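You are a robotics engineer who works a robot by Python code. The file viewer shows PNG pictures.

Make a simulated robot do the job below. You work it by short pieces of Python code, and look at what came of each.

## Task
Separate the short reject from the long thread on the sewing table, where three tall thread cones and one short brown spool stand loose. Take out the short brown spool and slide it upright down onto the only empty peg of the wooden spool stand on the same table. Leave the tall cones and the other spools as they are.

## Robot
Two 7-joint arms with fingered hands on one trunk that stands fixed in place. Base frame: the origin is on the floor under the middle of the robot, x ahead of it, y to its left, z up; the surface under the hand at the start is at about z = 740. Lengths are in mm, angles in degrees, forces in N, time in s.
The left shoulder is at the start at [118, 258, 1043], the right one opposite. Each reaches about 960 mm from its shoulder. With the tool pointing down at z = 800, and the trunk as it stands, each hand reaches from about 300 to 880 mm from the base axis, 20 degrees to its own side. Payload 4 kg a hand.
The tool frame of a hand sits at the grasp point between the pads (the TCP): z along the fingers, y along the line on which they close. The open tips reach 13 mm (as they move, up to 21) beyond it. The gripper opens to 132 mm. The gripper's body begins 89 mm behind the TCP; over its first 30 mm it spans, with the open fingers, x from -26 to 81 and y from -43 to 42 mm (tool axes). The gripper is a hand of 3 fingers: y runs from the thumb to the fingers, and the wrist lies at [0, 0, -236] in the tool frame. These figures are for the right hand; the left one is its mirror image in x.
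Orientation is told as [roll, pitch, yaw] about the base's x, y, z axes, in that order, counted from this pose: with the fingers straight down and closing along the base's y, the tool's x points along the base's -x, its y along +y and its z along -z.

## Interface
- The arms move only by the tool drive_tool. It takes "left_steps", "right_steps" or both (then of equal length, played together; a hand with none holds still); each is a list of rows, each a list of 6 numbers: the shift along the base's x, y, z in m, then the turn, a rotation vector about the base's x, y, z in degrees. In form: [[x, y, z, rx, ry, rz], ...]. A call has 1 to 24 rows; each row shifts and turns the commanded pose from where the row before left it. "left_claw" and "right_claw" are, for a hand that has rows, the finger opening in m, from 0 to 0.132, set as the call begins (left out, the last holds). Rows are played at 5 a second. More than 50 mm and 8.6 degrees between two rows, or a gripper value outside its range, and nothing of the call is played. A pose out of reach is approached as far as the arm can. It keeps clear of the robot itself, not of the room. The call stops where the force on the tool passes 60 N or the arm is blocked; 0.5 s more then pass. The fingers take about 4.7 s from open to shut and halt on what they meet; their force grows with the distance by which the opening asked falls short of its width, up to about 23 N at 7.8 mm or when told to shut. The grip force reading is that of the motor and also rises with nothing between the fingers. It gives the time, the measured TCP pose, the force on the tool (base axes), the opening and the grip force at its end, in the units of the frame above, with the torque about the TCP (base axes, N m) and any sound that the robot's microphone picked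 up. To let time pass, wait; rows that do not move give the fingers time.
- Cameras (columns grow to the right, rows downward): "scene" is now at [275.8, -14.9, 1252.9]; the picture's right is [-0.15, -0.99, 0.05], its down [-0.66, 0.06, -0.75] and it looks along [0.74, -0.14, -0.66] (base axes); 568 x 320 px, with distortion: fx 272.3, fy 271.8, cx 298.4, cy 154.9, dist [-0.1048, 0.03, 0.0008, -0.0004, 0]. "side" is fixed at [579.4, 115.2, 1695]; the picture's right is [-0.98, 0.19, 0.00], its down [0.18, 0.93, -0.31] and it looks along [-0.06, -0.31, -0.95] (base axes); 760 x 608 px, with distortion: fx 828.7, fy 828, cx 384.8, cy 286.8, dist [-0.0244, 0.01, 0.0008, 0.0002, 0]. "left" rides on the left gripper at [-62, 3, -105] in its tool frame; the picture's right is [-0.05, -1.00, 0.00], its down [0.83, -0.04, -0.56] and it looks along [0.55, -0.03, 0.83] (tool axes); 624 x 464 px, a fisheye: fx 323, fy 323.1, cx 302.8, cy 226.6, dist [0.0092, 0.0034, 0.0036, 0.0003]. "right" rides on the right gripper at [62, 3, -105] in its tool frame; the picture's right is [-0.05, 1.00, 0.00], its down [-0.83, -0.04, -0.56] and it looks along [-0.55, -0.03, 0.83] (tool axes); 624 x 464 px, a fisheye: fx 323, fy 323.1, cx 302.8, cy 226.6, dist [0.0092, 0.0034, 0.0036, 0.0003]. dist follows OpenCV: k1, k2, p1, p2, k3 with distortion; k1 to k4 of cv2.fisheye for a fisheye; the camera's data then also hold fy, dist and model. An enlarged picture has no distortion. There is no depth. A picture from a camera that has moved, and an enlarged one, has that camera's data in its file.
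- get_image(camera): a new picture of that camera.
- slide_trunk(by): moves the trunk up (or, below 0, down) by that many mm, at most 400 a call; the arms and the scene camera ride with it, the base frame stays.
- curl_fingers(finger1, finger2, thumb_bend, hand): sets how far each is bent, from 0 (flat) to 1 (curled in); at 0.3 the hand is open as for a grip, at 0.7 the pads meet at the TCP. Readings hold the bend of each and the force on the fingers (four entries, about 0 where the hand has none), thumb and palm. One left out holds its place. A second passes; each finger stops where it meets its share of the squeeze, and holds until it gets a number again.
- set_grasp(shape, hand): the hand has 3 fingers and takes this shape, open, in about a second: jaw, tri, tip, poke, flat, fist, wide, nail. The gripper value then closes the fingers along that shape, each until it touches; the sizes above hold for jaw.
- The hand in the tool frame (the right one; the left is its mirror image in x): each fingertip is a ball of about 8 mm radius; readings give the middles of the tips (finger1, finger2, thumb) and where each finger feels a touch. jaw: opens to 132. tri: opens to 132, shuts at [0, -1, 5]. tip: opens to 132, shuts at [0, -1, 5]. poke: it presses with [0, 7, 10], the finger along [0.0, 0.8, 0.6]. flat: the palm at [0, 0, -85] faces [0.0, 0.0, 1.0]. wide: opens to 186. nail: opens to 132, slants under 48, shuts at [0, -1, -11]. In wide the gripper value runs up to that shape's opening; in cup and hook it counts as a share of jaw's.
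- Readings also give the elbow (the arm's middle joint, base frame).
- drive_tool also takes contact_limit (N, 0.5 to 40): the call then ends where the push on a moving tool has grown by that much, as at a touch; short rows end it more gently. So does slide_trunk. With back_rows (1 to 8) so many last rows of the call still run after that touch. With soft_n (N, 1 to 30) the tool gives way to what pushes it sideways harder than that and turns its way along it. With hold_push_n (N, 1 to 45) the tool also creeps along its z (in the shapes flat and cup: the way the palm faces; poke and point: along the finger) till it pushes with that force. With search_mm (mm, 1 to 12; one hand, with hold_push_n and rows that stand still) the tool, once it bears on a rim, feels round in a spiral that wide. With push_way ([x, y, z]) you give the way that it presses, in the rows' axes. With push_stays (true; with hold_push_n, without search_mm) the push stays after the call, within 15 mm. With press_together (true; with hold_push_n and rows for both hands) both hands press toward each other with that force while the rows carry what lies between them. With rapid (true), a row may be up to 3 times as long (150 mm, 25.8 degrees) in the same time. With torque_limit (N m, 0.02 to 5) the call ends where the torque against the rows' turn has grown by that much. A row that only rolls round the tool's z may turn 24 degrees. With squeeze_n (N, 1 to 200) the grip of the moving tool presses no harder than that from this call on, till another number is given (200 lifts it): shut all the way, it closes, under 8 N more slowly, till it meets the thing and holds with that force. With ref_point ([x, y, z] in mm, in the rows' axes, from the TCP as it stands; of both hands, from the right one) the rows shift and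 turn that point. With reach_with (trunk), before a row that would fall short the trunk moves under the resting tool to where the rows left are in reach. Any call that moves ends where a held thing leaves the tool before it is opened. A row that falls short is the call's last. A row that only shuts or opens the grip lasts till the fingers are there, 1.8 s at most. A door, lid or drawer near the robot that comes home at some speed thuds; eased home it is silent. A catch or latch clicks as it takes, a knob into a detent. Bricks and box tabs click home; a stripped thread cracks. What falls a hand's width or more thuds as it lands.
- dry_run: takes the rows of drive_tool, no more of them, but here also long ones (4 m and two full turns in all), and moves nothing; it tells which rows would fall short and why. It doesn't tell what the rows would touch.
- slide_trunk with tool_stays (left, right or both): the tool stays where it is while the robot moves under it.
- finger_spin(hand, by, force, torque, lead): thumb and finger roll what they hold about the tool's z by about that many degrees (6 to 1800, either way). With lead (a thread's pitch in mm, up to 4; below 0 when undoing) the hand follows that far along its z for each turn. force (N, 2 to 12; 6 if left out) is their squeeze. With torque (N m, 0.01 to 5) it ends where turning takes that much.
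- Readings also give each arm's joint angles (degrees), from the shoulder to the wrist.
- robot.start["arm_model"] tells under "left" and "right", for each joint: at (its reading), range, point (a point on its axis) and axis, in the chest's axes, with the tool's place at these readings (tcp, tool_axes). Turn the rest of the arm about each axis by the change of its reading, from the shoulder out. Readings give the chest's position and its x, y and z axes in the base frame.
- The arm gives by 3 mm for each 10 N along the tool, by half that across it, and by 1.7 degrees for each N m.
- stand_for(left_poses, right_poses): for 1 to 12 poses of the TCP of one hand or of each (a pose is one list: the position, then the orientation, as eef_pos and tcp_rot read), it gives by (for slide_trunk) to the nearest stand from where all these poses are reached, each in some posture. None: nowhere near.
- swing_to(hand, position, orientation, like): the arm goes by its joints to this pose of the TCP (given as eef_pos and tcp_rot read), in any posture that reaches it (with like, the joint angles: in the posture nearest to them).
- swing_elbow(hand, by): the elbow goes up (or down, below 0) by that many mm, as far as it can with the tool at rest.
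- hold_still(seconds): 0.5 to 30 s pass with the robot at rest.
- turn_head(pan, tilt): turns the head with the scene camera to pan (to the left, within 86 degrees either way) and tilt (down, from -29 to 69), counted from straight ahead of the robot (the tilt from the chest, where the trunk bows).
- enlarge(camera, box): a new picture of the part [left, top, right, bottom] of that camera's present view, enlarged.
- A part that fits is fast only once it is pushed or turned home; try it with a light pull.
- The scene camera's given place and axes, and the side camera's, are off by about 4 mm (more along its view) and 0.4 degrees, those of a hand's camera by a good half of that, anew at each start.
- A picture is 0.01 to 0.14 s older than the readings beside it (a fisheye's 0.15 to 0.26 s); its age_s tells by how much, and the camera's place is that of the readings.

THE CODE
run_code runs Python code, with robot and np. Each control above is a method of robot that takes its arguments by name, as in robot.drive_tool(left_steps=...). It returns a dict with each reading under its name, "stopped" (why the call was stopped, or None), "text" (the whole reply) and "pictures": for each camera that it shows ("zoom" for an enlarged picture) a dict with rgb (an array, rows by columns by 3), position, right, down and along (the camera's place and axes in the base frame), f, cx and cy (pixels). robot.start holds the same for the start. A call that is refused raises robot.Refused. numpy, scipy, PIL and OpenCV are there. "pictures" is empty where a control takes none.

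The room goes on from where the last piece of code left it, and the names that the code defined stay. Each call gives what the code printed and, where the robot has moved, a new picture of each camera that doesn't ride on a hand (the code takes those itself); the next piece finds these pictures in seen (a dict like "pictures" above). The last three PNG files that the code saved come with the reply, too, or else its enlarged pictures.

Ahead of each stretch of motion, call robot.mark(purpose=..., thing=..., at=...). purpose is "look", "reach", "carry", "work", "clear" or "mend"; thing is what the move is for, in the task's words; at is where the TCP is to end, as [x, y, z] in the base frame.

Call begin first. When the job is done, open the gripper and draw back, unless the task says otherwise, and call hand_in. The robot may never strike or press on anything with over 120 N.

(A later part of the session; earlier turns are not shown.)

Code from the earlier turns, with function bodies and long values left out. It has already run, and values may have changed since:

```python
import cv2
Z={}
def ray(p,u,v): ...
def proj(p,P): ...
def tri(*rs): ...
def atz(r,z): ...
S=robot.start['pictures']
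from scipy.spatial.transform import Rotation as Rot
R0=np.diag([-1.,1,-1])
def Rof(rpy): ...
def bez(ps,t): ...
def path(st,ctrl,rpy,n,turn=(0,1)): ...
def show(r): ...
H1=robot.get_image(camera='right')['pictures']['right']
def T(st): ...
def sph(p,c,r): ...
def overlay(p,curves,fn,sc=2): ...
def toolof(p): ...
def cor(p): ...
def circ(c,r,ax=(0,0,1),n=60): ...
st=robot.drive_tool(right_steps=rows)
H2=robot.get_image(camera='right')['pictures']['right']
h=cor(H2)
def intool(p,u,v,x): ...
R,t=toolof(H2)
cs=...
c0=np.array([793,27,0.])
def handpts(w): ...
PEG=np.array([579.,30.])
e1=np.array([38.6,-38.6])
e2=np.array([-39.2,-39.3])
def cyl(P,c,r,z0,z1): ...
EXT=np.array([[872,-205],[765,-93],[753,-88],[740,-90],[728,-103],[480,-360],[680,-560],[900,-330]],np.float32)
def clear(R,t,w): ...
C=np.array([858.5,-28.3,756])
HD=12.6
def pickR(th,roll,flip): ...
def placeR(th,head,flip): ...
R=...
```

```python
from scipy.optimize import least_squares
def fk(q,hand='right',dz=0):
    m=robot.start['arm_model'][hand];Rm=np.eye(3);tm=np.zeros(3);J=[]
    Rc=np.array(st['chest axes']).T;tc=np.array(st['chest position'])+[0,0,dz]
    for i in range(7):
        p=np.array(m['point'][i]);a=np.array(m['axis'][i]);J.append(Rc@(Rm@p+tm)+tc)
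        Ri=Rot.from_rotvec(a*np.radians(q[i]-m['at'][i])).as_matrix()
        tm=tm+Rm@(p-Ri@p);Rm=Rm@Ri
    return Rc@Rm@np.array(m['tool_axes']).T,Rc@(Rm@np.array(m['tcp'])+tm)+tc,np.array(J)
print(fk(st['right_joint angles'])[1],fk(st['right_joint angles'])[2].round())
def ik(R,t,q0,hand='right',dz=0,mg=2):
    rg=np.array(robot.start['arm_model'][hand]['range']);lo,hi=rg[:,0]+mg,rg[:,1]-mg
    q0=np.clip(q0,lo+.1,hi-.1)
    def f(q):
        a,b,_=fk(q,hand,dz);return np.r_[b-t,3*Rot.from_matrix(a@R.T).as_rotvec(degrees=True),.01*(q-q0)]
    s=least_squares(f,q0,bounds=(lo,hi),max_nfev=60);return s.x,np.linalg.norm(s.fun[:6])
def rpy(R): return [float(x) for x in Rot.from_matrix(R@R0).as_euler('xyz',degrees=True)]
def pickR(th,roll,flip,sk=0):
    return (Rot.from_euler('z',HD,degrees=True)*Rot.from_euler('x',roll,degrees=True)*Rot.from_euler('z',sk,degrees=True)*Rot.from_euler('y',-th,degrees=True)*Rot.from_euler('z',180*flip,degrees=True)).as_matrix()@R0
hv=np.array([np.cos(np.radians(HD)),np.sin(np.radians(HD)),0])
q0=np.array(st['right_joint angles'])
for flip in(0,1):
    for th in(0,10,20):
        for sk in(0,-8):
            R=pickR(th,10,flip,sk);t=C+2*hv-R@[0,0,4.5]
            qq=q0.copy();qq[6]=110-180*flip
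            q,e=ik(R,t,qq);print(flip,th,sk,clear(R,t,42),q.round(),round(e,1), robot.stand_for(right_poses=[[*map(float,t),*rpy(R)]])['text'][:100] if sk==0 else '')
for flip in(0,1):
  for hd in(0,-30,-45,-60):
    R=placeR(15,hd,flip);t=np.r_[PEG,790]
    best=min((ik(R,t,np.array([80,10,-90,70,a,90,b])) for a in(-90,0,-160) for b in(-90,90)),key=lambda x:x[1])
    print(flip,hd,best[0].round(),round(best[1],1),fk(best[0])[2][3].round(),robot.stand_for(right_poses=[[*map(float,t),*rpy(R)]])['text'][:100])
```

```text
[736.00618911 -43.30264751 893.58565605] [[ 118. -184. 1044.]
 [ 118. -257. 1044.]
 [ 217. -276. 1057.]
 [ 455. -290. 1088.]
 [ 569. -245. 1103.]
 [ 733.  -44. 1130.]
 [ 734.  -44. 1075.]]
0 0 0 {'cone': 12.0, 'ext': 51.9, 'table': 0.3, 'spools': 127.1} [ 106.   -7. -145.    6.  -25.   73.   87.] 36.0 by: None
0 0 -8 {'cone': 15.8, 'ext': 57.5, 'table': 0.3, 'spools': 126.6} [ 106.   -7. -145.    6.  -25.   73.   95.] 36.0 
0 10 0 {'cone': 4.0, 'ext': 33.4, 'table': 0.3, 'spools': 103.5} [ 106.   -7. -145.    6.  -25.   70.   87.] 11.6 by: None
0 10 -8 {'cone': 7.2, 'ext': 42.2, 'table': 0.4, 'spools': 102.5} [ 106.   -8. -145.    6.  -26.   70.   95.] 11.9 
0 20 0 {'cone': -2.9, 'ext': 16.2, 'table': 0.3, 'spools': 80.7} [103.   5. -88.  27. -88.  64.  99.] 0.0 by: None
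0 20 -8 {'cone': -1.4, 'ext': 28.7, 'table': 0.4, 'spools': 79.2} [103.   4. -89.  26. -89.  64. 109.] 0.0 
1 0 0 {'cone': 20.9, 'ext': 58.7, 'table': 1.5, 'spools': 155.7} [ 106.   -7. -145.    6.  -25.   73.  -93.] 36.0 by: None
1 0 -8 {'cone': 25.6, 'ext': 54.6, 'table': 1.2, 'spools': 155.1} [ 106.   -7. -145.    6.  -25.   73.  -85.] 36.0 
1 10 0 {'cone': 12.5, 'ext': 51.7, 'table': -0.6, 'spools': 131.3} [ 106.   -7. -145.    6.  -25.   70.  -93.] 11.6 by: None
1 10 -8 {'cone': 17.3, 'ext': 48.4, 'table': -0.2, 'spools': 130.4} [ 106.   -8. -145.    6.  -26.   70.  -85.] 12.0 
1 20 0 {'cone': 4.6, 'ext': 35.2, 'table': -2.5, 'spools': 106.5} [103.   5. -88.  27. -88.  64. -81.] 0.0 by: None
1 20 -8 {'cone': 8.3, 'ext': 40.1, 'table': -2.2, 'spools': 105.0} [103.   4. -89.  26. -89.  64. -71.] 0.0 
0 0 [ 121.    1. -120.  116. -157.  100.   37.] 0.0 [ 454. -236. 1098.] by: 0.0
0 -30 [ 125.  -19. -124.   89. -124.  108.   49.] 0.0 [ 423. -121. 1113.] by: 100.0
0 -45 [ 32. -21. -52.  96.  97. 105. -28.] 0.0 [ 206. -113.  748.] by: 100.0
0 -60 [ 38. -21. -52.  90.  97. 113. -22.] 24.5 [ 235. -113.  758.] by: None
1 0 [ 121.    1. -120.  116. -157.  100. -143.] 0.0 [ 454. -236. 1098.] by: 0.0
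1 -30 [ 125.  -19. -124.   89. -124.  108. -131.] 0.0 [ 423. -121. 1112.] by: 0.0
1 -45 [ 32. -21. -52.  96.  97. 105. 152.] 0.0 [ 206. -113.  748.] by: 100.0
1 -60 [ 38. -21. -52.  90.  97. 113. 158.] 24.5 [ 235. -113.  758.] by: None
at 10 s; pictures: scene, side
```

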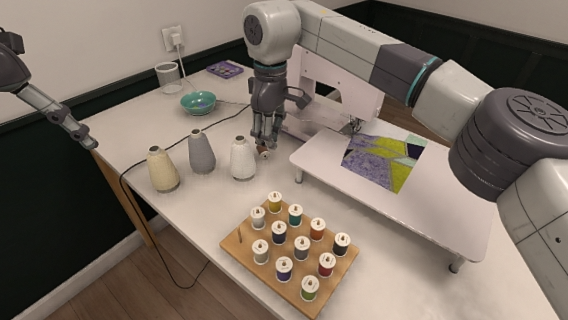

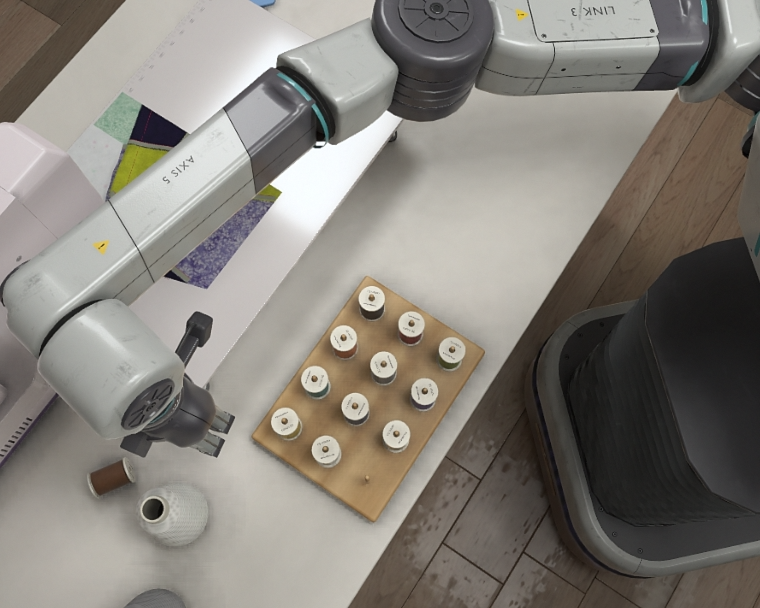

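```python
def rowto(Ra,ta,Rb,tb): return [float(x) for x in np.r_[(np.array(tb)-ta)/1000,Rot.from_matrix(Rb@Ra.T).as_rotvec(degrees=True)]]
def upright(Rp,head):
    # tool orientation with the spool (axis -hv at pick) upright, tool z heading as given
    Q=Rot.align_vectors([[0,0,1]],[-hv])[0].as_matrix()@Rp
    z=Q[:,2];return Rot.from_euler('z',head-np.degrees(np.arctan2(z[1],z[0])),degrees=True).as_matrix()@Q
Rc,tc=T(st)
for th,roll,sk in[(15,6,-6),(18,6,-6),(21,6,-6),(24,6,-6),(24,6,-10),(27,6,-10)]:
    R=pickR(th,roll,1,sk);t=C+2*hv-R@[0,0,4.5]
    q,e=ik(R,t,np.array([103,4,-89,26,-89,64,-71]))
    print(th,roll,sk,clear(R,t,40),q.round(),round(e,1))
    print('   ',robot.dry_run(right_steps=[rowto(Rc,tc,R,t-70*R[:,2]),rowto(R,t-70*R[:,2],R,t)])['text'][:400])
R=pickR(22,6,1,-6)
for hd in(-30,-35,-40,-45,-50):
    Q=upright(R,hd)
    for dz in(0,100,200):
        o=[ik(Q,np.r_[PEG,z]-Q@[0,0,4.5],np.array([125,-19,-124,89,-124,108,-131]),dz=dz) for z in(780,850)]
        print(hd,dz,[(q.round().tolist(),round(e,1)) for q,e in o])
    print('  clear',[clear(Q,np.r_[PEG,z]-Q@[0,0,4.5],28)['spools'] for z in(776,790,805)],robot.stand_for(right_poses=[[*map(float,np.r_[PEG,z]),*rpy(Q)] for z in(780,850)])['text'])
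```

```text
15 6 -6 {'cone': 9.3, 'ext': 47.5, 'table': 0.6, 'spools': 116.3} [ 106.   -9. -136.    4.  -40.   69.  -85.] 0.5
    every row is in reach
right fingertips at the last pose, as now bent (base frame): [[873.0, -35.0, 756.0], [850.0, -38.0, 750.0], [860.0, -18.0, 756.0]]
18 6 -6 {'cone': 6.6, 'ext': 46.0, 'table': 0.1, 'spools': 108.7} [104.  -1. -90.  20. -90.  67. -76.] 0.0
    every row is in reach
right fingertips at the last pose, as now bent (base frame): [[873.0, -35.0, 756.0], [851.0, -38.0, 749.0], [860.0, -19.0, 756.0]]
21 6 -6 {'cone': 4.0, 'ext': 42.3, 'table': -0.5, 'spools': 101.1} [104.   4. -91.  28. -92.  64. -70.] 0.0
    every row is in reach
right fingertips at the last pose, as now bent (base frame): [[873.0, -35.0, 757.0], [851.0, -38.0, 749.0], [859.0, -18.0, 756.0]]
24 6 -6 {'cone': 1.5, 'ext': 37.9, 'table': -1.1, 'spools': 93.5} [105.   7. -92.  35. -94.  61. -66.] 0.0
    every row is in reach
right fingertips at the last pose, as now bent (base frame): [[873.0, -35.0, 758.0], [851.0, -38.0, 748.0], [859.0, -18.0, 756.0]]
24 6 -10 {'cone': 3.8, 'ext': 38.8, 'table': -1.0, 'spools': 93.5} [105.   6. -93.  34. -95.  61. -61.] 0.0
    every row is in reach
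right fingertips at the last pose, as now bent (base frame): [[872.0, -36.0, 758.0], [850.0, -37.0, 748.0], [860.0, -18.0, 756.0]]
27 6 -10 {'cone': 1.2, 'ext': 34.5, 'table': -1.6, 'spools': 85.9} [105.   8. -94.  39. -97.  59. -57.] 0.0
    every row is in reach
right fingertips at the last pose, as now bent (base frame): [[872.0, -36.0, 758.0], [851.0, -37.0, 748.0], [860.0, -18.0, 756.0]]
-30 0 [([124.0, -15.0, -121.0, 91.0, -123.0, 105.0, -127.0], np.float64(0.0)), ([131.0, -11.0, -115.0, 95.0, -120.0, 107.0, -131.0], np.float64(0.0))]
-30 100 [([112.0, -20.0, -129.0, 81.0, -129.0, 101.0, -123.0], np.float64(0.0)), ([121.0, -17.0, -123.0, 88.0, -125.0, 104.0, -125.0], np.float64(0.0))]
-30 200 [([94.0, -21.0, -132.0, 67.0, -141.0, 99.0, -124.0], np.float64(0.0)), ([107.0, -21.0, -131.0, 78.0, -132.0, 101.0, -123.0], np.float64(0.0))]
  clear [-3.2, -3.2, 1.0] by: 0.0
-35 0 [([122.0, -17.0, -120.0, 86.0, -121.0, 107.0, -127.0], np.float64(0.0)), ([130.0, -13.0, -115.0, 90.0, -118.0, 110.0, -131.0], np.float64(0.0))]
-35 100 [([110.0, -21.0, -128.0, 77.0, -127.0, 104.0, -123.0], np.float64(0.0)), ([119.0, -18.0, -123.0, 84.0, -123.0, 106.0, -125.0], np.float64(0.0))]
-35 200 [([91.0, -21.0, -129.0, 63.0, -143.0, 102.0, -126.0], np.float64(0.0)), ([104.0, -21.0, -129.0, 73.0, -132.0, 104.0, -124.0], np.float64(0.0))]
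  clear [-0.1, -0.0, 4.2] by: 100.0
-40 0 [([121.0, -18.0, -120.0, 82.0, -119.0, 110.0, -127.0], np.float64(0.0)), ([128.0, -15.0, -114.0, 86.0, -116.0, 112.0, -131.0], np.float64(0.0))]
-40 100 [([107.0, -21.0, -126.0, 72.0, -128.0, 107.0, -125.0], np.float64(0.0)), ([117.0, -19.0, -122.0, 79.0, -121.0, 109.0, -126.0], np.float64(0.0))]
-40 200 [([88.0, -21.0, -125.0, 58.0, -145.0, 105.0, -128.0], np.float64(0.0)), ([101.0, -21.0, -126.0, 68.0, -133.0, 107.0, -125.0], np.float64(0.0))]
  clear [3.3, 3.3, 5.8] by: 100.0
-45 0 [([119.0, -19.0, -120.0, 77.0, -118.0, 112.0, -127.0], np.float64(0.0)), ([129.0, -17.0, -116.0, 81.0, -112.0, 113.0, -130.0], np.float64(0.0))]
-45 100 [([103.0, -21.0, -123.0, 67.0, -129.0, 111.0, -126.0], np.float64(0.0)), ([116.0, -21.0, -122.0, 74.0, -119.0, 111.0, -126.0], np.float64(0.0))]
-45 200 [([84.0, -21.0, -119.0, 53.0, -150.0, 108.0, -131.0], np.float64(0.0)), ([98.0, -21.0, -123.0, 63.0, -135.0, 110.0, -127.0], np.float64(0.0))]
  clear [6.5, 6.5, 7.2] by: 100.0
-50 0 [([119.0, -21.0, -121.0, 72.0, -114.0, 113.0, -126.0], np.float64(1.1)), ([130.0, -20.0, -119.0, 76.0, -107.0, 113.0, -129.0], np.float64(0.0))]
-50 100 [([101.0, -21.0, -120.0, 63.0, -130.0, 113.0, -127.0], np.float64(2.4)), ([114.0, -21.0, -121.0, 70.0, -118.0, 113.0, -126.0], np.float64(2.1))]
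-50 200 [([78.0, -21.0, -110.0, 48.0, -160.0, 111.0, -135.0], np.float64(0.0)), ([95.0, -21.0, -119.0, 59.0, -137.0, 113.0, -128.0], np.float64(1.6))]
  clear [8.1, 8.1, 8.4] by: None
at 10 s; pictures: scene, side
```

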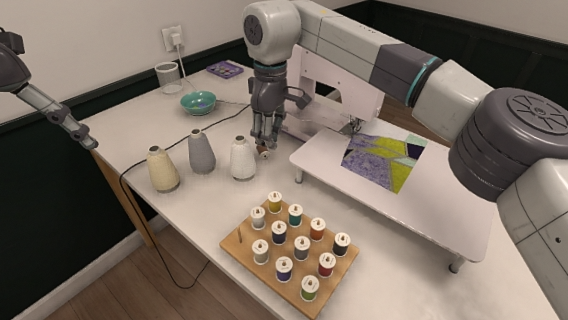

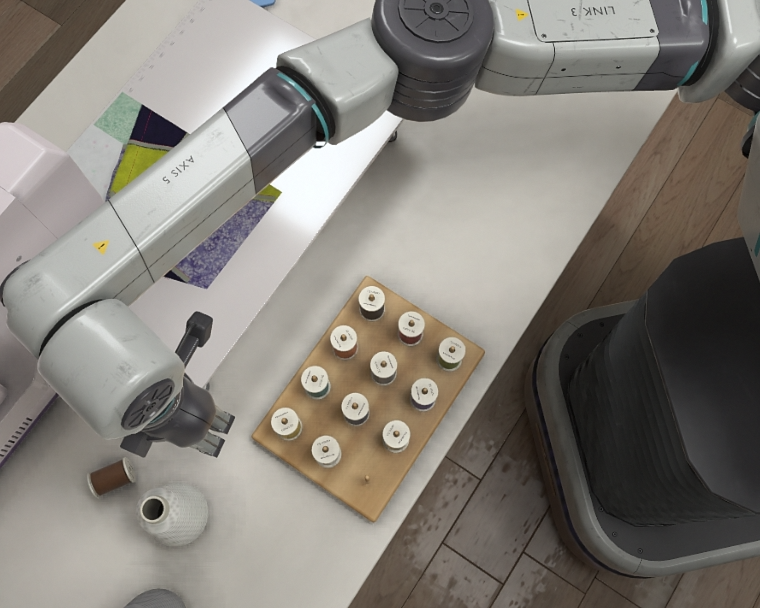

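```python
def poses(st,rows):
    R,t=T(st);o=[]
    for r in rows:
        t=t+np.array(r[:3])*1000;R=Rot.from_rotvec(r[3:],degrees=True).as_matrix()@R;o.append((R,t))
    return o
Rp=pickR(20,5,1,-5);tp=C+1*hv-Rp@[0,0,4.5]
pre=tp+np.array([-4,-3,42])
rows=path(st,[[800,-52,910],[850,-40,895],pre],rpy(Rp),26,turn=(0,.95))
# even turn rate, within the row limit
rv=Rot.from_matrix(Rp@T(st)[0].T).as_rotvec(degrees=True);print(np.linalg.norm(rv))
rows=path(st,[[800,-52,905],[850,-40,890],pre],rpy(Rp),22)
w=np.array([.3,.7]+[1]*14+[.8,.5,.2,0,0,0]);w/=w.sum()
for r,a in zip(rows,w): r[3:]=[float(x) for x in rv*a]
print(np.linalg.norm(np.array(rows)[:,3:],axis=1).max())
for R,t in poses(st,rows): print(t.round(),clear(R,t,42))
print(robot.dry_run(right_steps=rows)['text'])
```

```text
131.01455254632052
7.940275911898213
[742. -42. 890.] {'cone': 62.7, 'ext': 64.1, 'table': 135.0, 'spools': 82.2}
[745. -43. 890.] {'cone': 63.7, 'ext': 66.7, 'table': 135.4, 'spools': 83.4}
[749. -43. 891.] {'cone': 62.9, 'ext': 70.8, 'table': 135.5, 'spools': 86.2}
[755. -44. 892.] {'cone': 60.0, 'ext': 69.8, 'table': 135.9, 'spools': 91.0}
[762. -45. 894.] {'cone': 57.7, 'ext': 66.9, 'table': 136.3, 'spools': 97.6}
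[771. -45. 895.] {'cone': 56.0, 'ext': 64.8, 'table': 136.4, 'spools': 102.2}
[780. -46. 895.] {'cone': 55.1, 'ext': 63.1, 'table': 136.0, 'spools': 107.7}
[791. -46. 894.] {'cone': 54.7, 'ext': 62.7, 'table': 134.6, 'spools': 114.2}
[803. -45. 892.] {'cone': 54.7, 'ext': 62.5, 'table': 131.6, 'spools': 121.3}
[814. -44. 887.] {'cone': 54.5, 'ext': 63.5, 'table': 126.7, 'spools': 128.4}
[824. -43. 880.] {'cone': 54.2, 'ext': 61.6, 'table': 119.6, 'spools': 132.6}
[833. -41. 872.] {'cone': 52.4, 'ext': 60.6, 'table': 110.7, 'spools': 136.0}
[839. -39. 862.] {'cone': 46.6, 'ext': 59.8, 'table': 100.8, 'spools': 139.3}
[845. -38. 852.] {'cone': 40.8, 'ext': 55.3, 'table': 90.4, 'spools': 142.7}
[848. -36. 841.] {'cone': 36.0, 'ext': 52.4, 'table': 80.4, 'spools': 146.5}
[850. -35. 832.] {'cone': 27.8, 'ext': 51.4, 'table': 71.0, 'spools': 149.9}
[852. -34. 823.] {'cone': 19.8, 'ext': 49.1, 'table': 62.7, 'spools': 143.1}
[853. -33. 816.] {'cone': 15.3, 'ext': 46.5, 'table': 55.6, 'spools': 137.7}
[854. -32. 810.] {'cone': 13.9, 'ext': 44.5, 'table': 49.8, 'spools': 133.4}
[854. -32. 806.] {'cone': 13.7, 'ext': 43.0, 'table': 45.5, 'spools': 130.3}
[854. -32. 803.] {'cone': 13.5, 'ext': 42.1, 'table': 42.9, 'spools': 128.4}
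[854. -32. 802.] {'cone': 13.5, 'ext': 41.9, 'table': 42.0, 'spools': 127.7}
every row is in reach
right fingertips at the last pose, as now bent (base frame): [[868.0, -38.0, 799.0], [846.0, -41.0, 791.0], [854.0, -22.0, 798.0]]
at 10 s; pictures: scene, side
```

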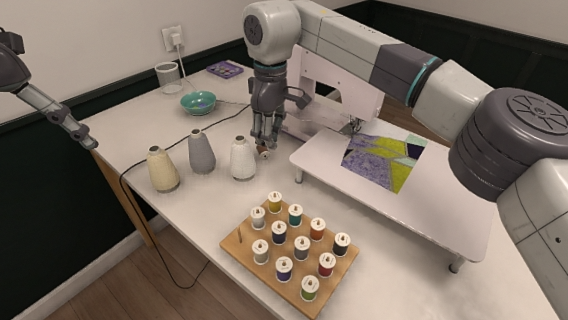

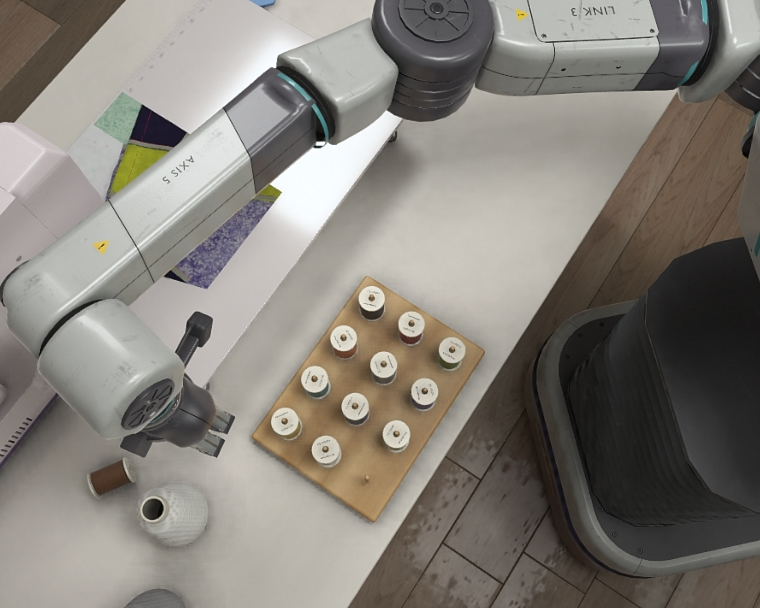

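```python
n_=np.array([-.717,.697]);H_=handpts(42)
print('machine',min((((t+H_[:,:3]@R.T)[:,:2]-[931,-134])@n_-H_[:,3]).min() for R,t in poses(st,rows)))
robot.mark(purpose='mend',thing='short brown spool, fallen on its side',at=[float(round(x)) for x in tp])
st=robot.drive_tool(right_steps=rows,right_claw=0.042)
show(st);print(rpy(Rp),pre)
st5=st
H3=robot.get_image(camera='right')['pictures']['right']
Z['h5']=robot.enlarge(camera='right',box=[190,80,430,290])['pictures']['zoom']
Z['sc9']=robot.enlarge(camera='scene',box=[215,115,325,185])['pictures']['zoom']
def spoolc(c,ax,r=14.7,L=44): 
    return [circ(c+ax*L/2,r,ax),circ(c-ax*L/2,r,ax)]
overlay(cor(Z['h5']),spoolc(C,hv),'a.png',1.5);overlay(H3,[],'b.png');overlay(Z['sc9'],[],'c.png')
```

```text
machine 68.36800176800264
stopped None
clock 15.1
left_eef_pos [606.6, 304.5, 1011.5]
right_eef_pos [854.4, -31.2, 800.1]
right_tcp_rot [-5.3, 19.3, -174.2]
right_force [0.9, -0.5, 0.4]
right_ft_torque [0.01, 0.04, -0.02]
right_gripper_width 42.2
right_gripper_force 0.1
right_shape jaw
right_bend [0.57, 0.57, 0.57]
right_finger forces [0.0, 0.0, 0.1, 0.1, 0.0, 0.0]
right_fingertips [[11.8, 28.9, 4.8], [-11.4, 29.3, 5.6], [-0.5, -29.9, 4.2]]
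right_joint angles [108.1, 6.5, -89.9, 34.2, -92.9, 69.0, -68.5]
right_elbow [456.4, -265.2, 1036.0]
chest position [86.5, 1.9, 1053.8]
[-5.284395446603987, 19.486250019588898, -174.18622850421696] [854.03085385 -31.64558189 802.22421675]
at 15 s; pictures: scene, side, a.png, b.png, c.png
```

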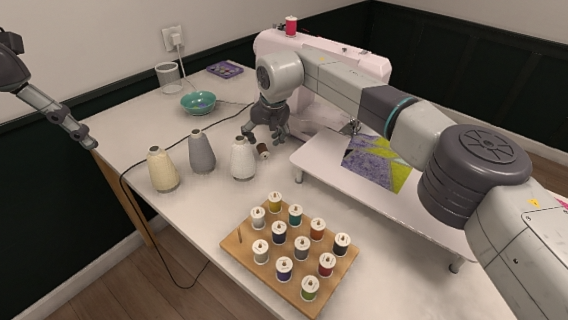

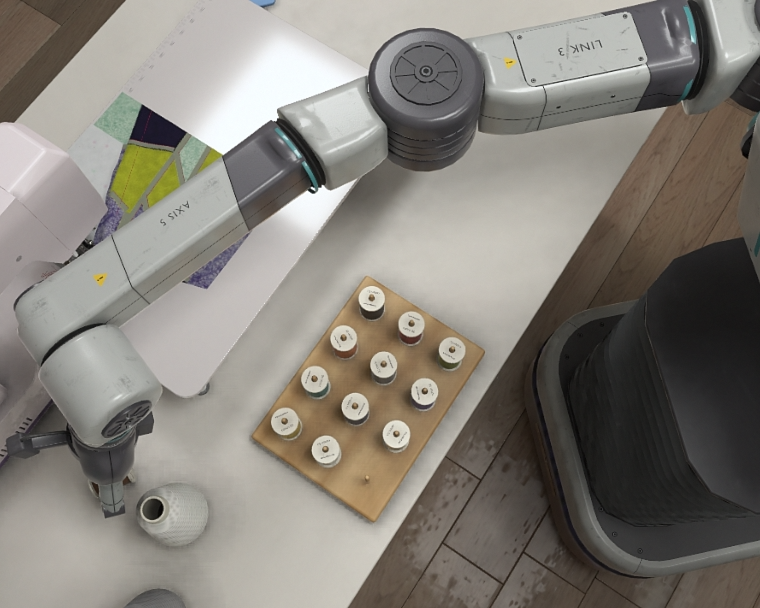

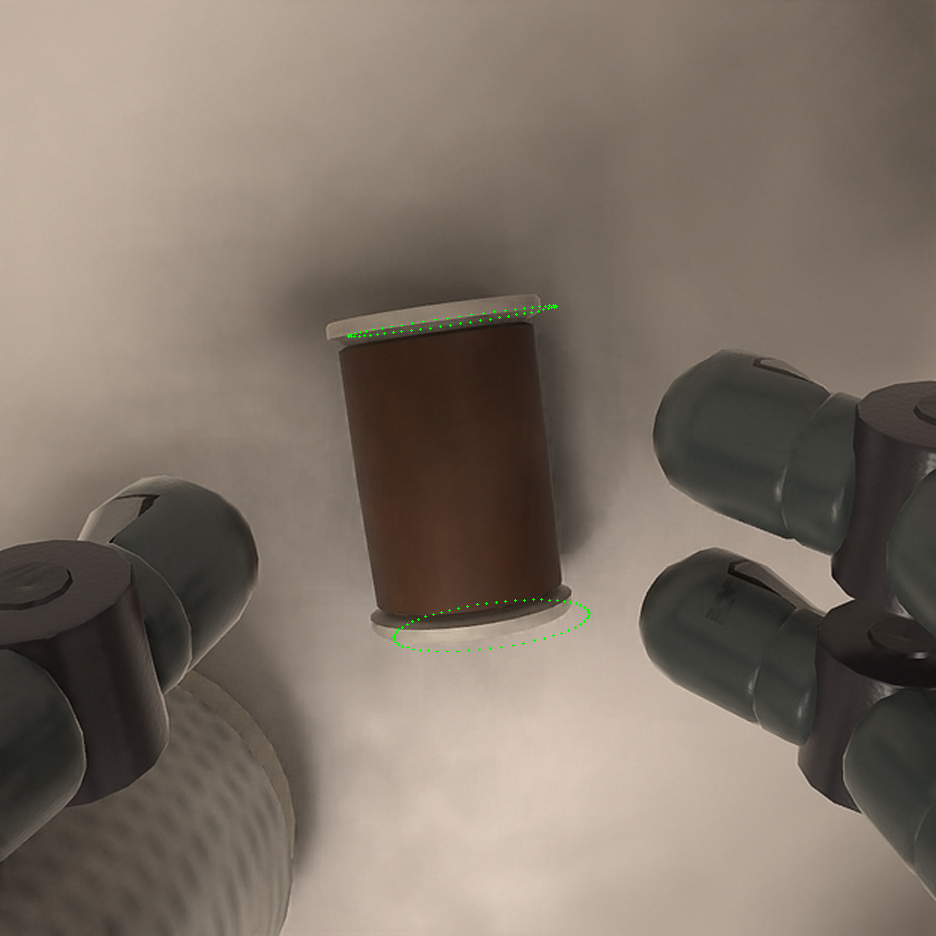

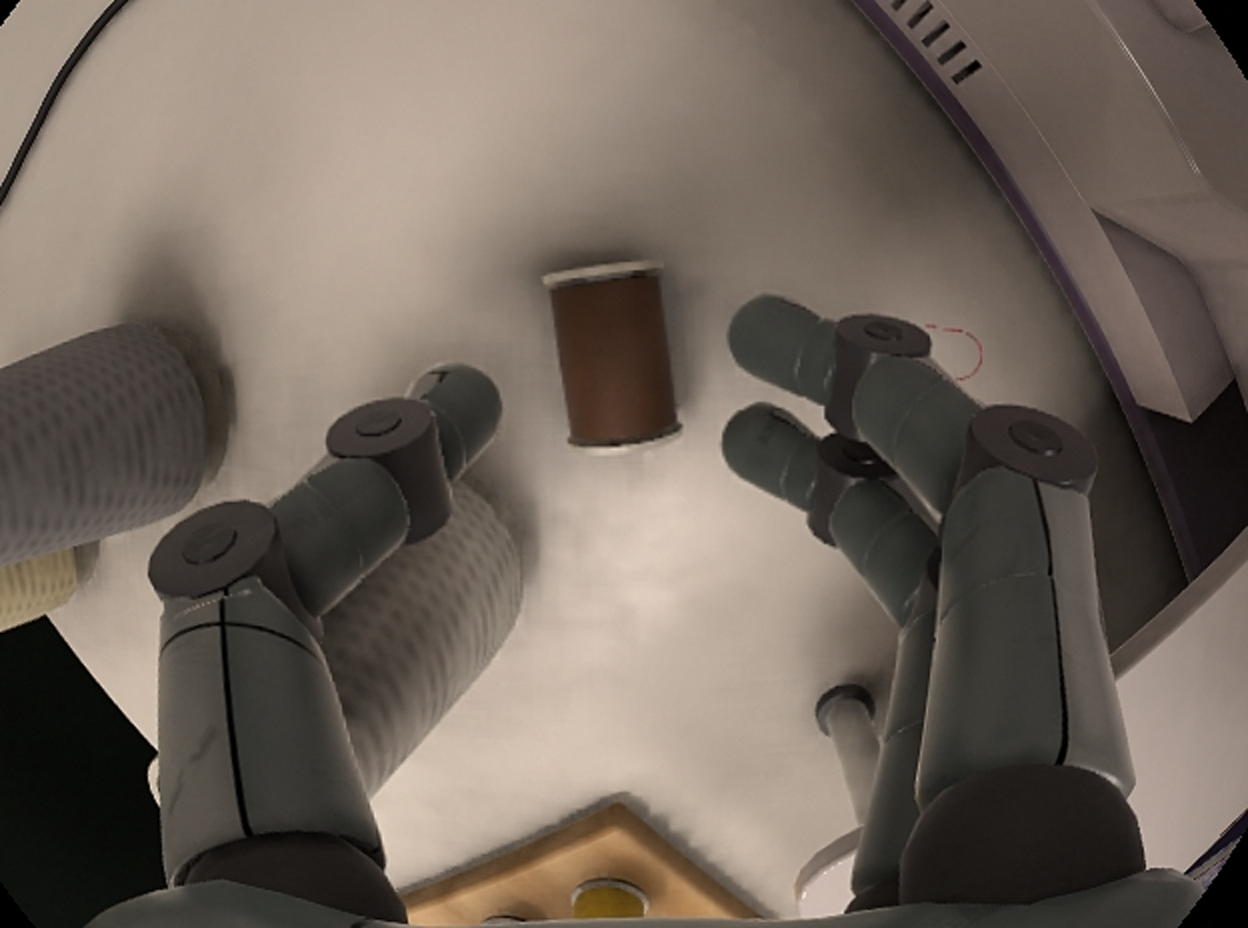

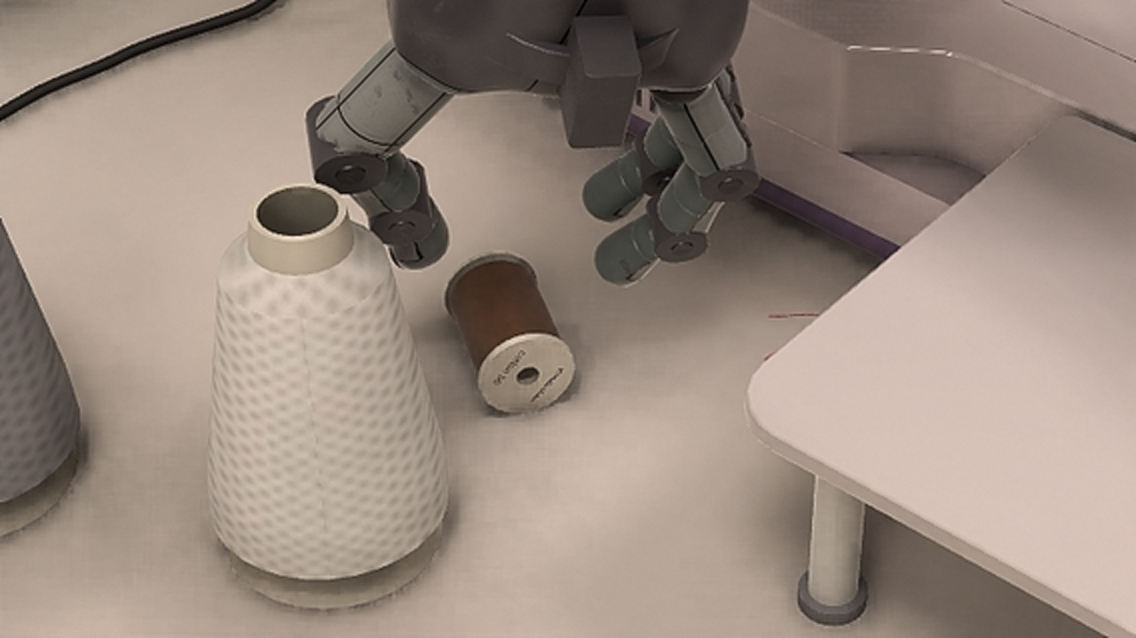

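```python
C=np.array([859.9,-25.4,755.3])
h=cor(H3)
pts=np.array([atz(ray(h,u/2,v/2),752) for u,v in[(462,484),(490,505),(512,545),(522,585),(519,615)]]);print(pts)
cc=least_squares(lambda c:np.linalg.norm(pts[:,:2]-c,axis=1)-33.5,[790,25]).x;print('cone',cc)
tp=C+0.5*hv-Rp@[0,-1.0,4.5]
print(tp,clear(Rp,tp,42),toolof(H3)[1])
overlay(h,[circ(np.r_[790.5,25.5,z],r) for z,r in[(741,30),(752,33.5),(800,28)]],'a.png')
```

```text
[[ 8.194e+02  1.490e+01  7.520e+02]
 [ 8.141e+02  6.400e+00  7.520e+02]
 [ 8.027e+02 -4.000e-01  7.520e+02]
 [ 7.903e+02 -3.800e+00  7.520e+02]
 [ 7.800e+02 -3.200e+00  7.520e+02]]
cone [789.17638607  29.50055087]
[859.07432492 -26.84216952 759.43739266] {'cone': 3.0, 'ext': 45.4, 'table': -0.8, 'spools': 102.9} [853.95918631 -29.23610238 801.12829349]
at 15 s; pictures: a.png
```

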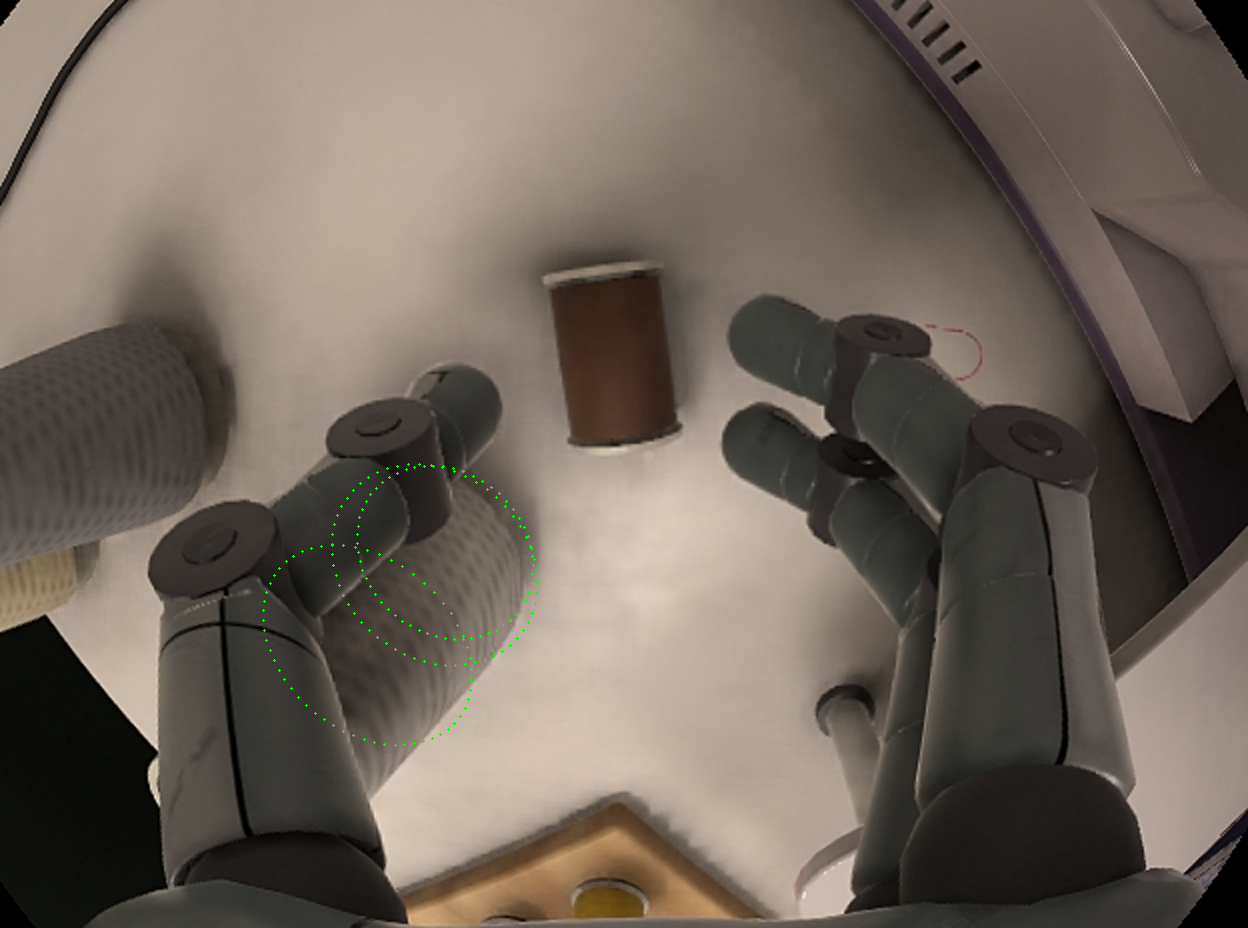

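```python
d=tp-toolof(H3)[1]+[0,0,0.7]
w=np.array([.6,1,1,1,1,1,1,1,.7,.3]);w/=w.sum()
st=robot.drive_tool(right_steps=[[*map(float,d*a/1000),0,0,0] for a in w],contact_limit=3)
show(st)
Z['h6']=robot.enlarge(camera='right',box=[190,80,430,290])['pictures']['zoom']
Z['sc10']=robot.enlarge(camera='scene',box=[215,115,325,185])['pictures']['zoom']
print(toolof(Z['h6'])[1])
overlay(cor(Z['h6']),spoolc(C,hv,15),'a.png',1.5);overlay(Z['sc10'],[],'c.png')
```

```text
stopped stopped in row 10 (right hand): the force on the tool changed by as much as was asked; the commanded pose now lies on the row's line, as far along as the tool got
clock 17.8
left_eef_pos [606.7, 304.4, 1011.4]
right_eef_pos [859.9, -31.8, 761.6]
right_tcp_rot [-5.2, 19.3, -174.2]
right_force [0.7, -0.5, -0.9]
right_ft_torque [0.01, 0.05, -0.01]
right_gripper_width 42.2
right_gripper_force 0.0
right_shape jaw
right_bend [0.57, 0.58, 0.57]
right_finger forces [0.0, 0.2, 0.1, 0.0, 0.0, 0.1]
right_fingertips [[11.8, 28.9, 4.8], [-11.4, 29.3, 5.6], [-0.5, -29.9, 4.2]]
right_touch [None, [-15.9, 28.5, 14.5], None]
right_joint angles [104.9, 4.1, -90.3, 29.6, -93.3, 65.8, -70.8]
right_elbow [456.5, -249.6, 1017.6]
chest position [86.4, 1.8, 1053.8]
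[860.35767189 -28.56720561 761.64900885]
at 18 s; pictures: scene, side, a.png, c.png
```

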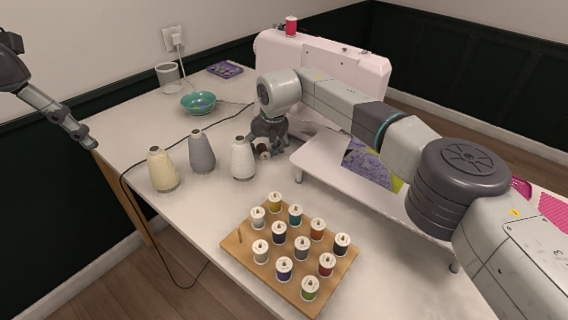

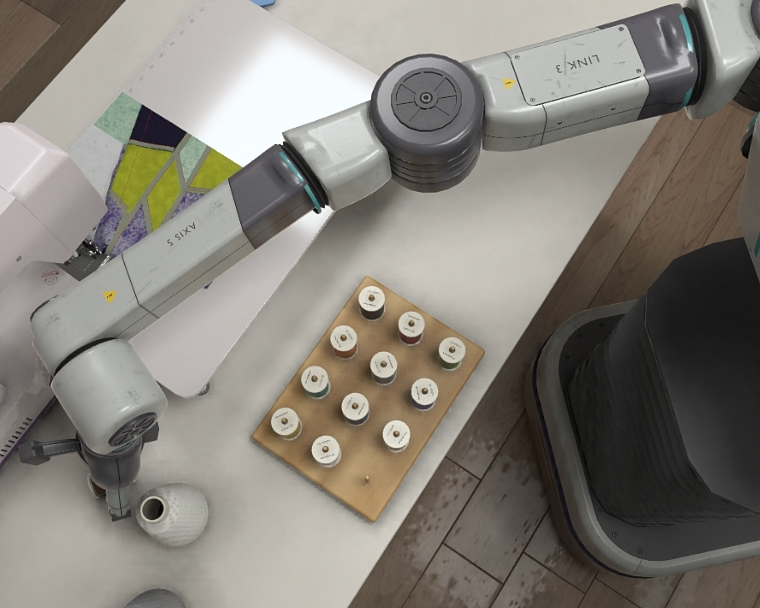

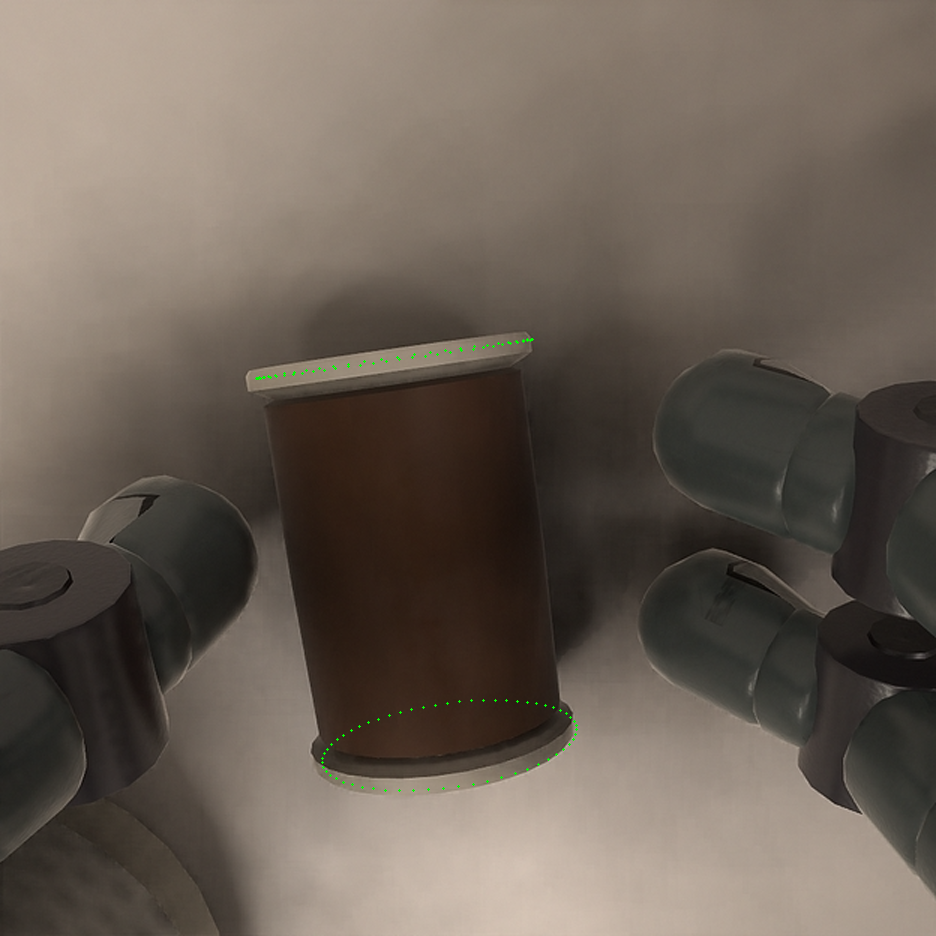

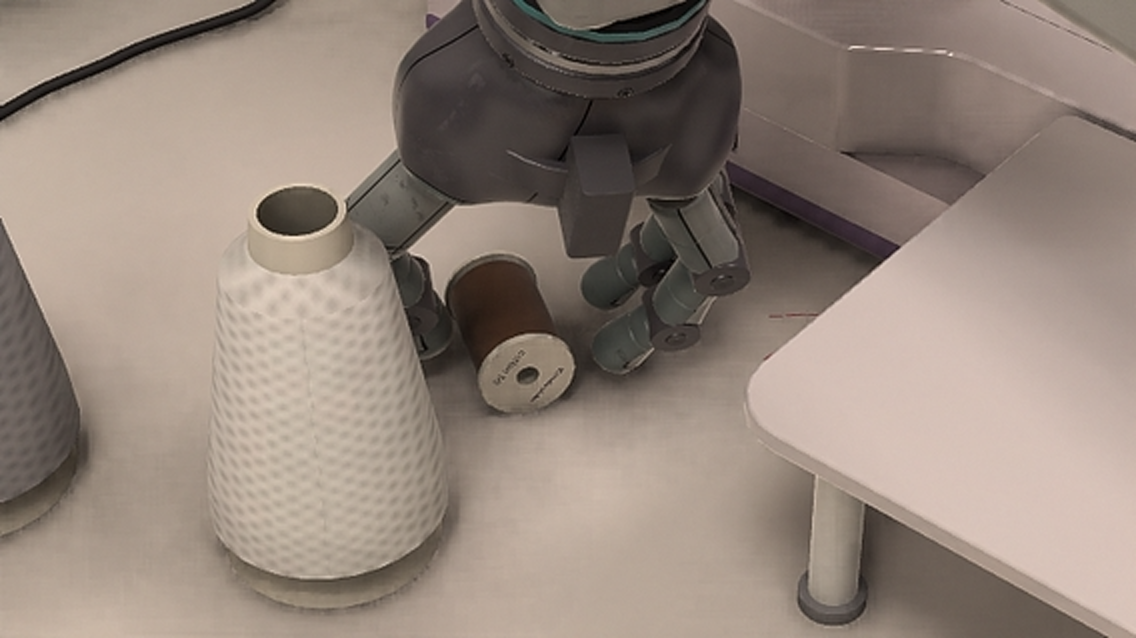

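```python
R,t=toolof(Z['h6']);lv=np.cross([0,0,1],hv)
d=1.2*lv+[0,0,-1.6];rv=-4*hv
R2=Rot.from_rotvec(rv,degrees=True).as_matrix()@R
print(clear(R,t+[1.3,-4,0],42),clear(R2,t+d+[1.3,-4,0],36))
rows=[[*map(float,d/4000),*map(float,rv/4)] for i in range(4)]+[[0]*6]*5
st=robot.drive_tool(right_steps=rows,right_claw=0.021,squeeze_n=4)
show(st)
Z['h7']=robot.enlarge(camera='right',box=[190,80,430,290])['pictures']['zoom']
Z['sc11']=robot.enlarge(camera='scene',box=[215,115,325,185])['pictures']['zoom']
print(toolof(Z['h7'])[1])
overlay(cor(Z['h7']),spoolc(C,hv,15),'a.png',1.5);overlay(Z['sc11'],[],'c.png')
```

```text
{'cone': 7.6, 'ext': 44.2, 'table': 1.5, 'spools': 106.9} {'cone': 5.2, 'ext': 46.7, 'table': 1.9, 'spools': 104.2}
stopped None
clock 19.8
left_eef_pos [606.6, 304.3, 1011.5]
right_eef_pos [859.6, -30.4, 760.3]
right_tcp_rot [-1.3, 19.6, -172.9]
right_force [-0.5, 0.4, -0.7]
right_mean force [-0.17, 0.16, -0.04]
right_ft_torque [-0.03, 0.02, -0.01]
right_gripper_width 29.2
right_gripper_force 3.8
right_shape jaw
right_bend [0.62, 0.62, 0.61]
right_finger forces [0.9, 1.7, 0.1, 0.0, 2.4, 0.0]
right_fingertips [[12.1, 20.9, 5.5], [-11.3, 22.3, 5.7], [0.0, -22.0, 2.9]]
right_touch [[10.7, 13.7, 6.2], [-11.2, 15.6, 4.1], [-0.3, -14.8, 3.4]]
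right_joint angles [105.7, 2.1, -92.3, 28.5, -95.3, 66.6, -69.5]
right_elbow [459.6, -238.2, 1019.2]
chest position [86.4, 1.9, 1053.8]
[858.31051355 -25.24578642 761.48320913]
at 20 s; pictures: scene, side, a.png, c.png
```

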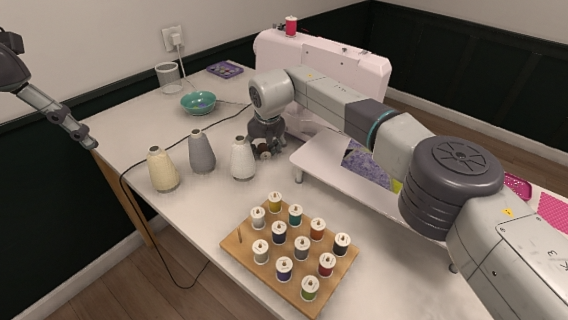

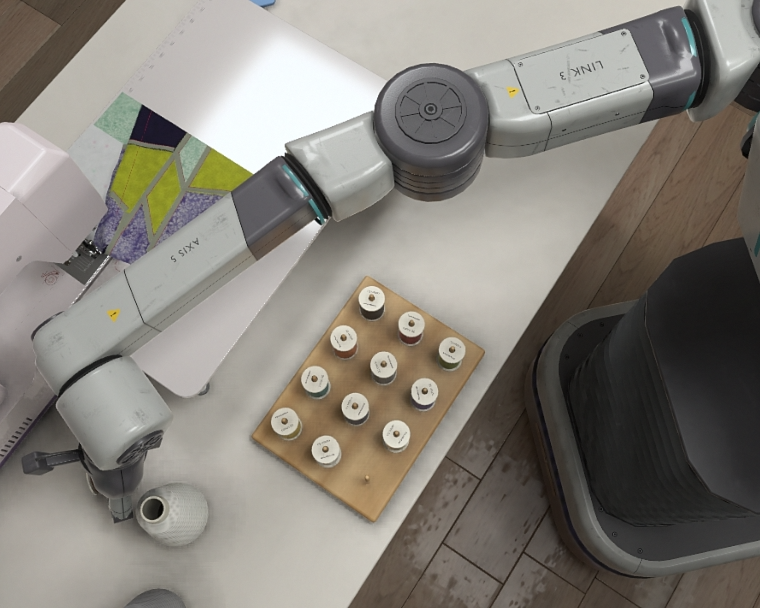

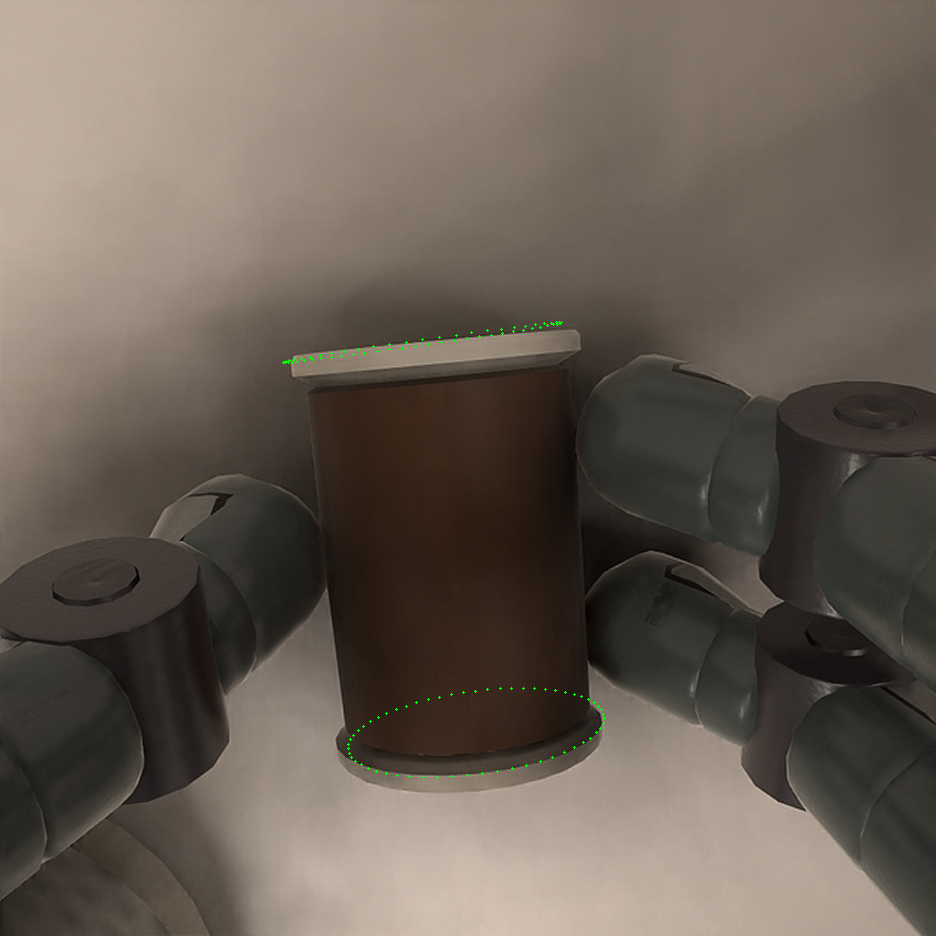

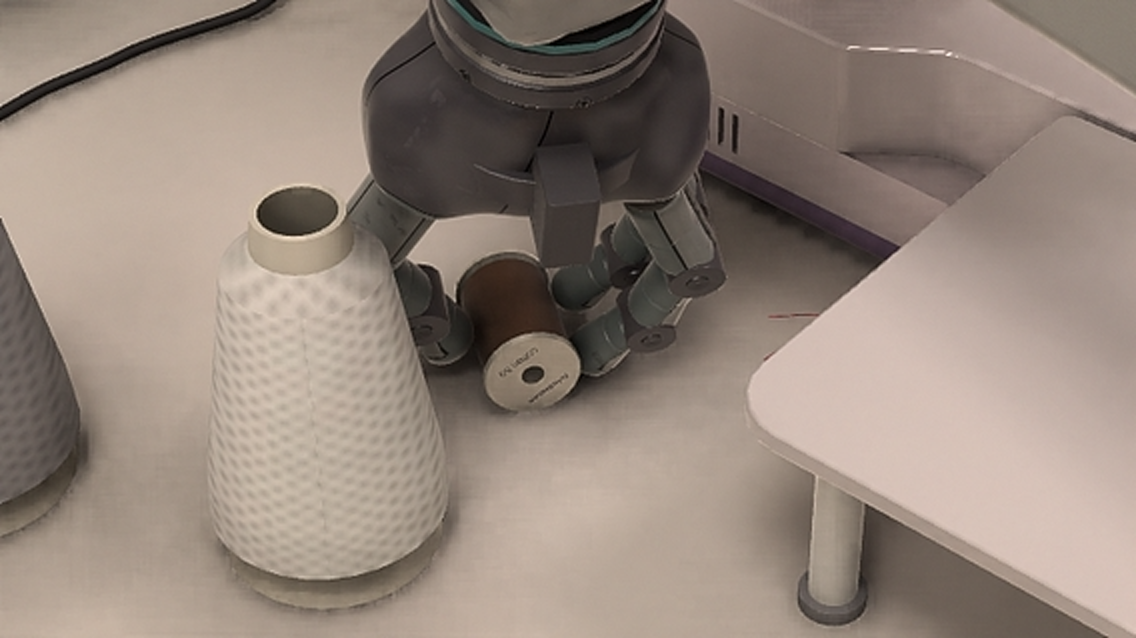

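```python
rows=[[-.0003,-.0003,a/1000,0,0,0] for a in(1.5,3.5,3.5,1.5)]+[[0]*6]*4
st=robot.drive_tool(right_steps=rows)
show(st)
Z['h8']=robot.enlarge(camera='right',box=[190,80,430,290])['pictures']['zoom']
Z['sc12']=robot.enlarge(camera='scene',box=[215,115,325,185])['pictures']['zoom']
overlay(Z['h8'],[],'a.png',1.5);overlay(Z['sc12'],[],'c.png')
```

```text
stopped None
clock 21.5
left_eef_pos [606.6, 304.4, 1011.5]
right_eef_pos [858.4, -28.9, 770.1]
right_tcp_rot [-1.3, 19.6, -172.9]
right_force [-0.5, -0.3, -0.7]
right_mean force [0.21, -0.33, -0.38]
right_ft_torque [0.01, 0.05, 0.02]
right_gripper_width 29.2
right_gripper_force 3.4
right_shape jaw
right_bend [0.62, 0.62, 0.61]
right_finger forces [0.8, 1.7, 0.0, 0.1, 2.5, 0.0]
right_fingertips [[12.1, 20.9, 5.5], [-11.3, 22.3, 5.7], [0.0, -22.0, 2.9]]
right_touch [[11.3, 13.9, 6.4], [-10.9, 14.8, 4.1], [-0.3, -14.8, 3.8]]
right_joint angles [106.6, 3.2, -92.2, 30.5, -95.3, 67.5, -68.6]
right_elbow [459.8, -245.2, 1028.0]
chest position [86.5, 1.9, 1053.8]
at 22 s; pictures: scene, side, a.png, c.png
```

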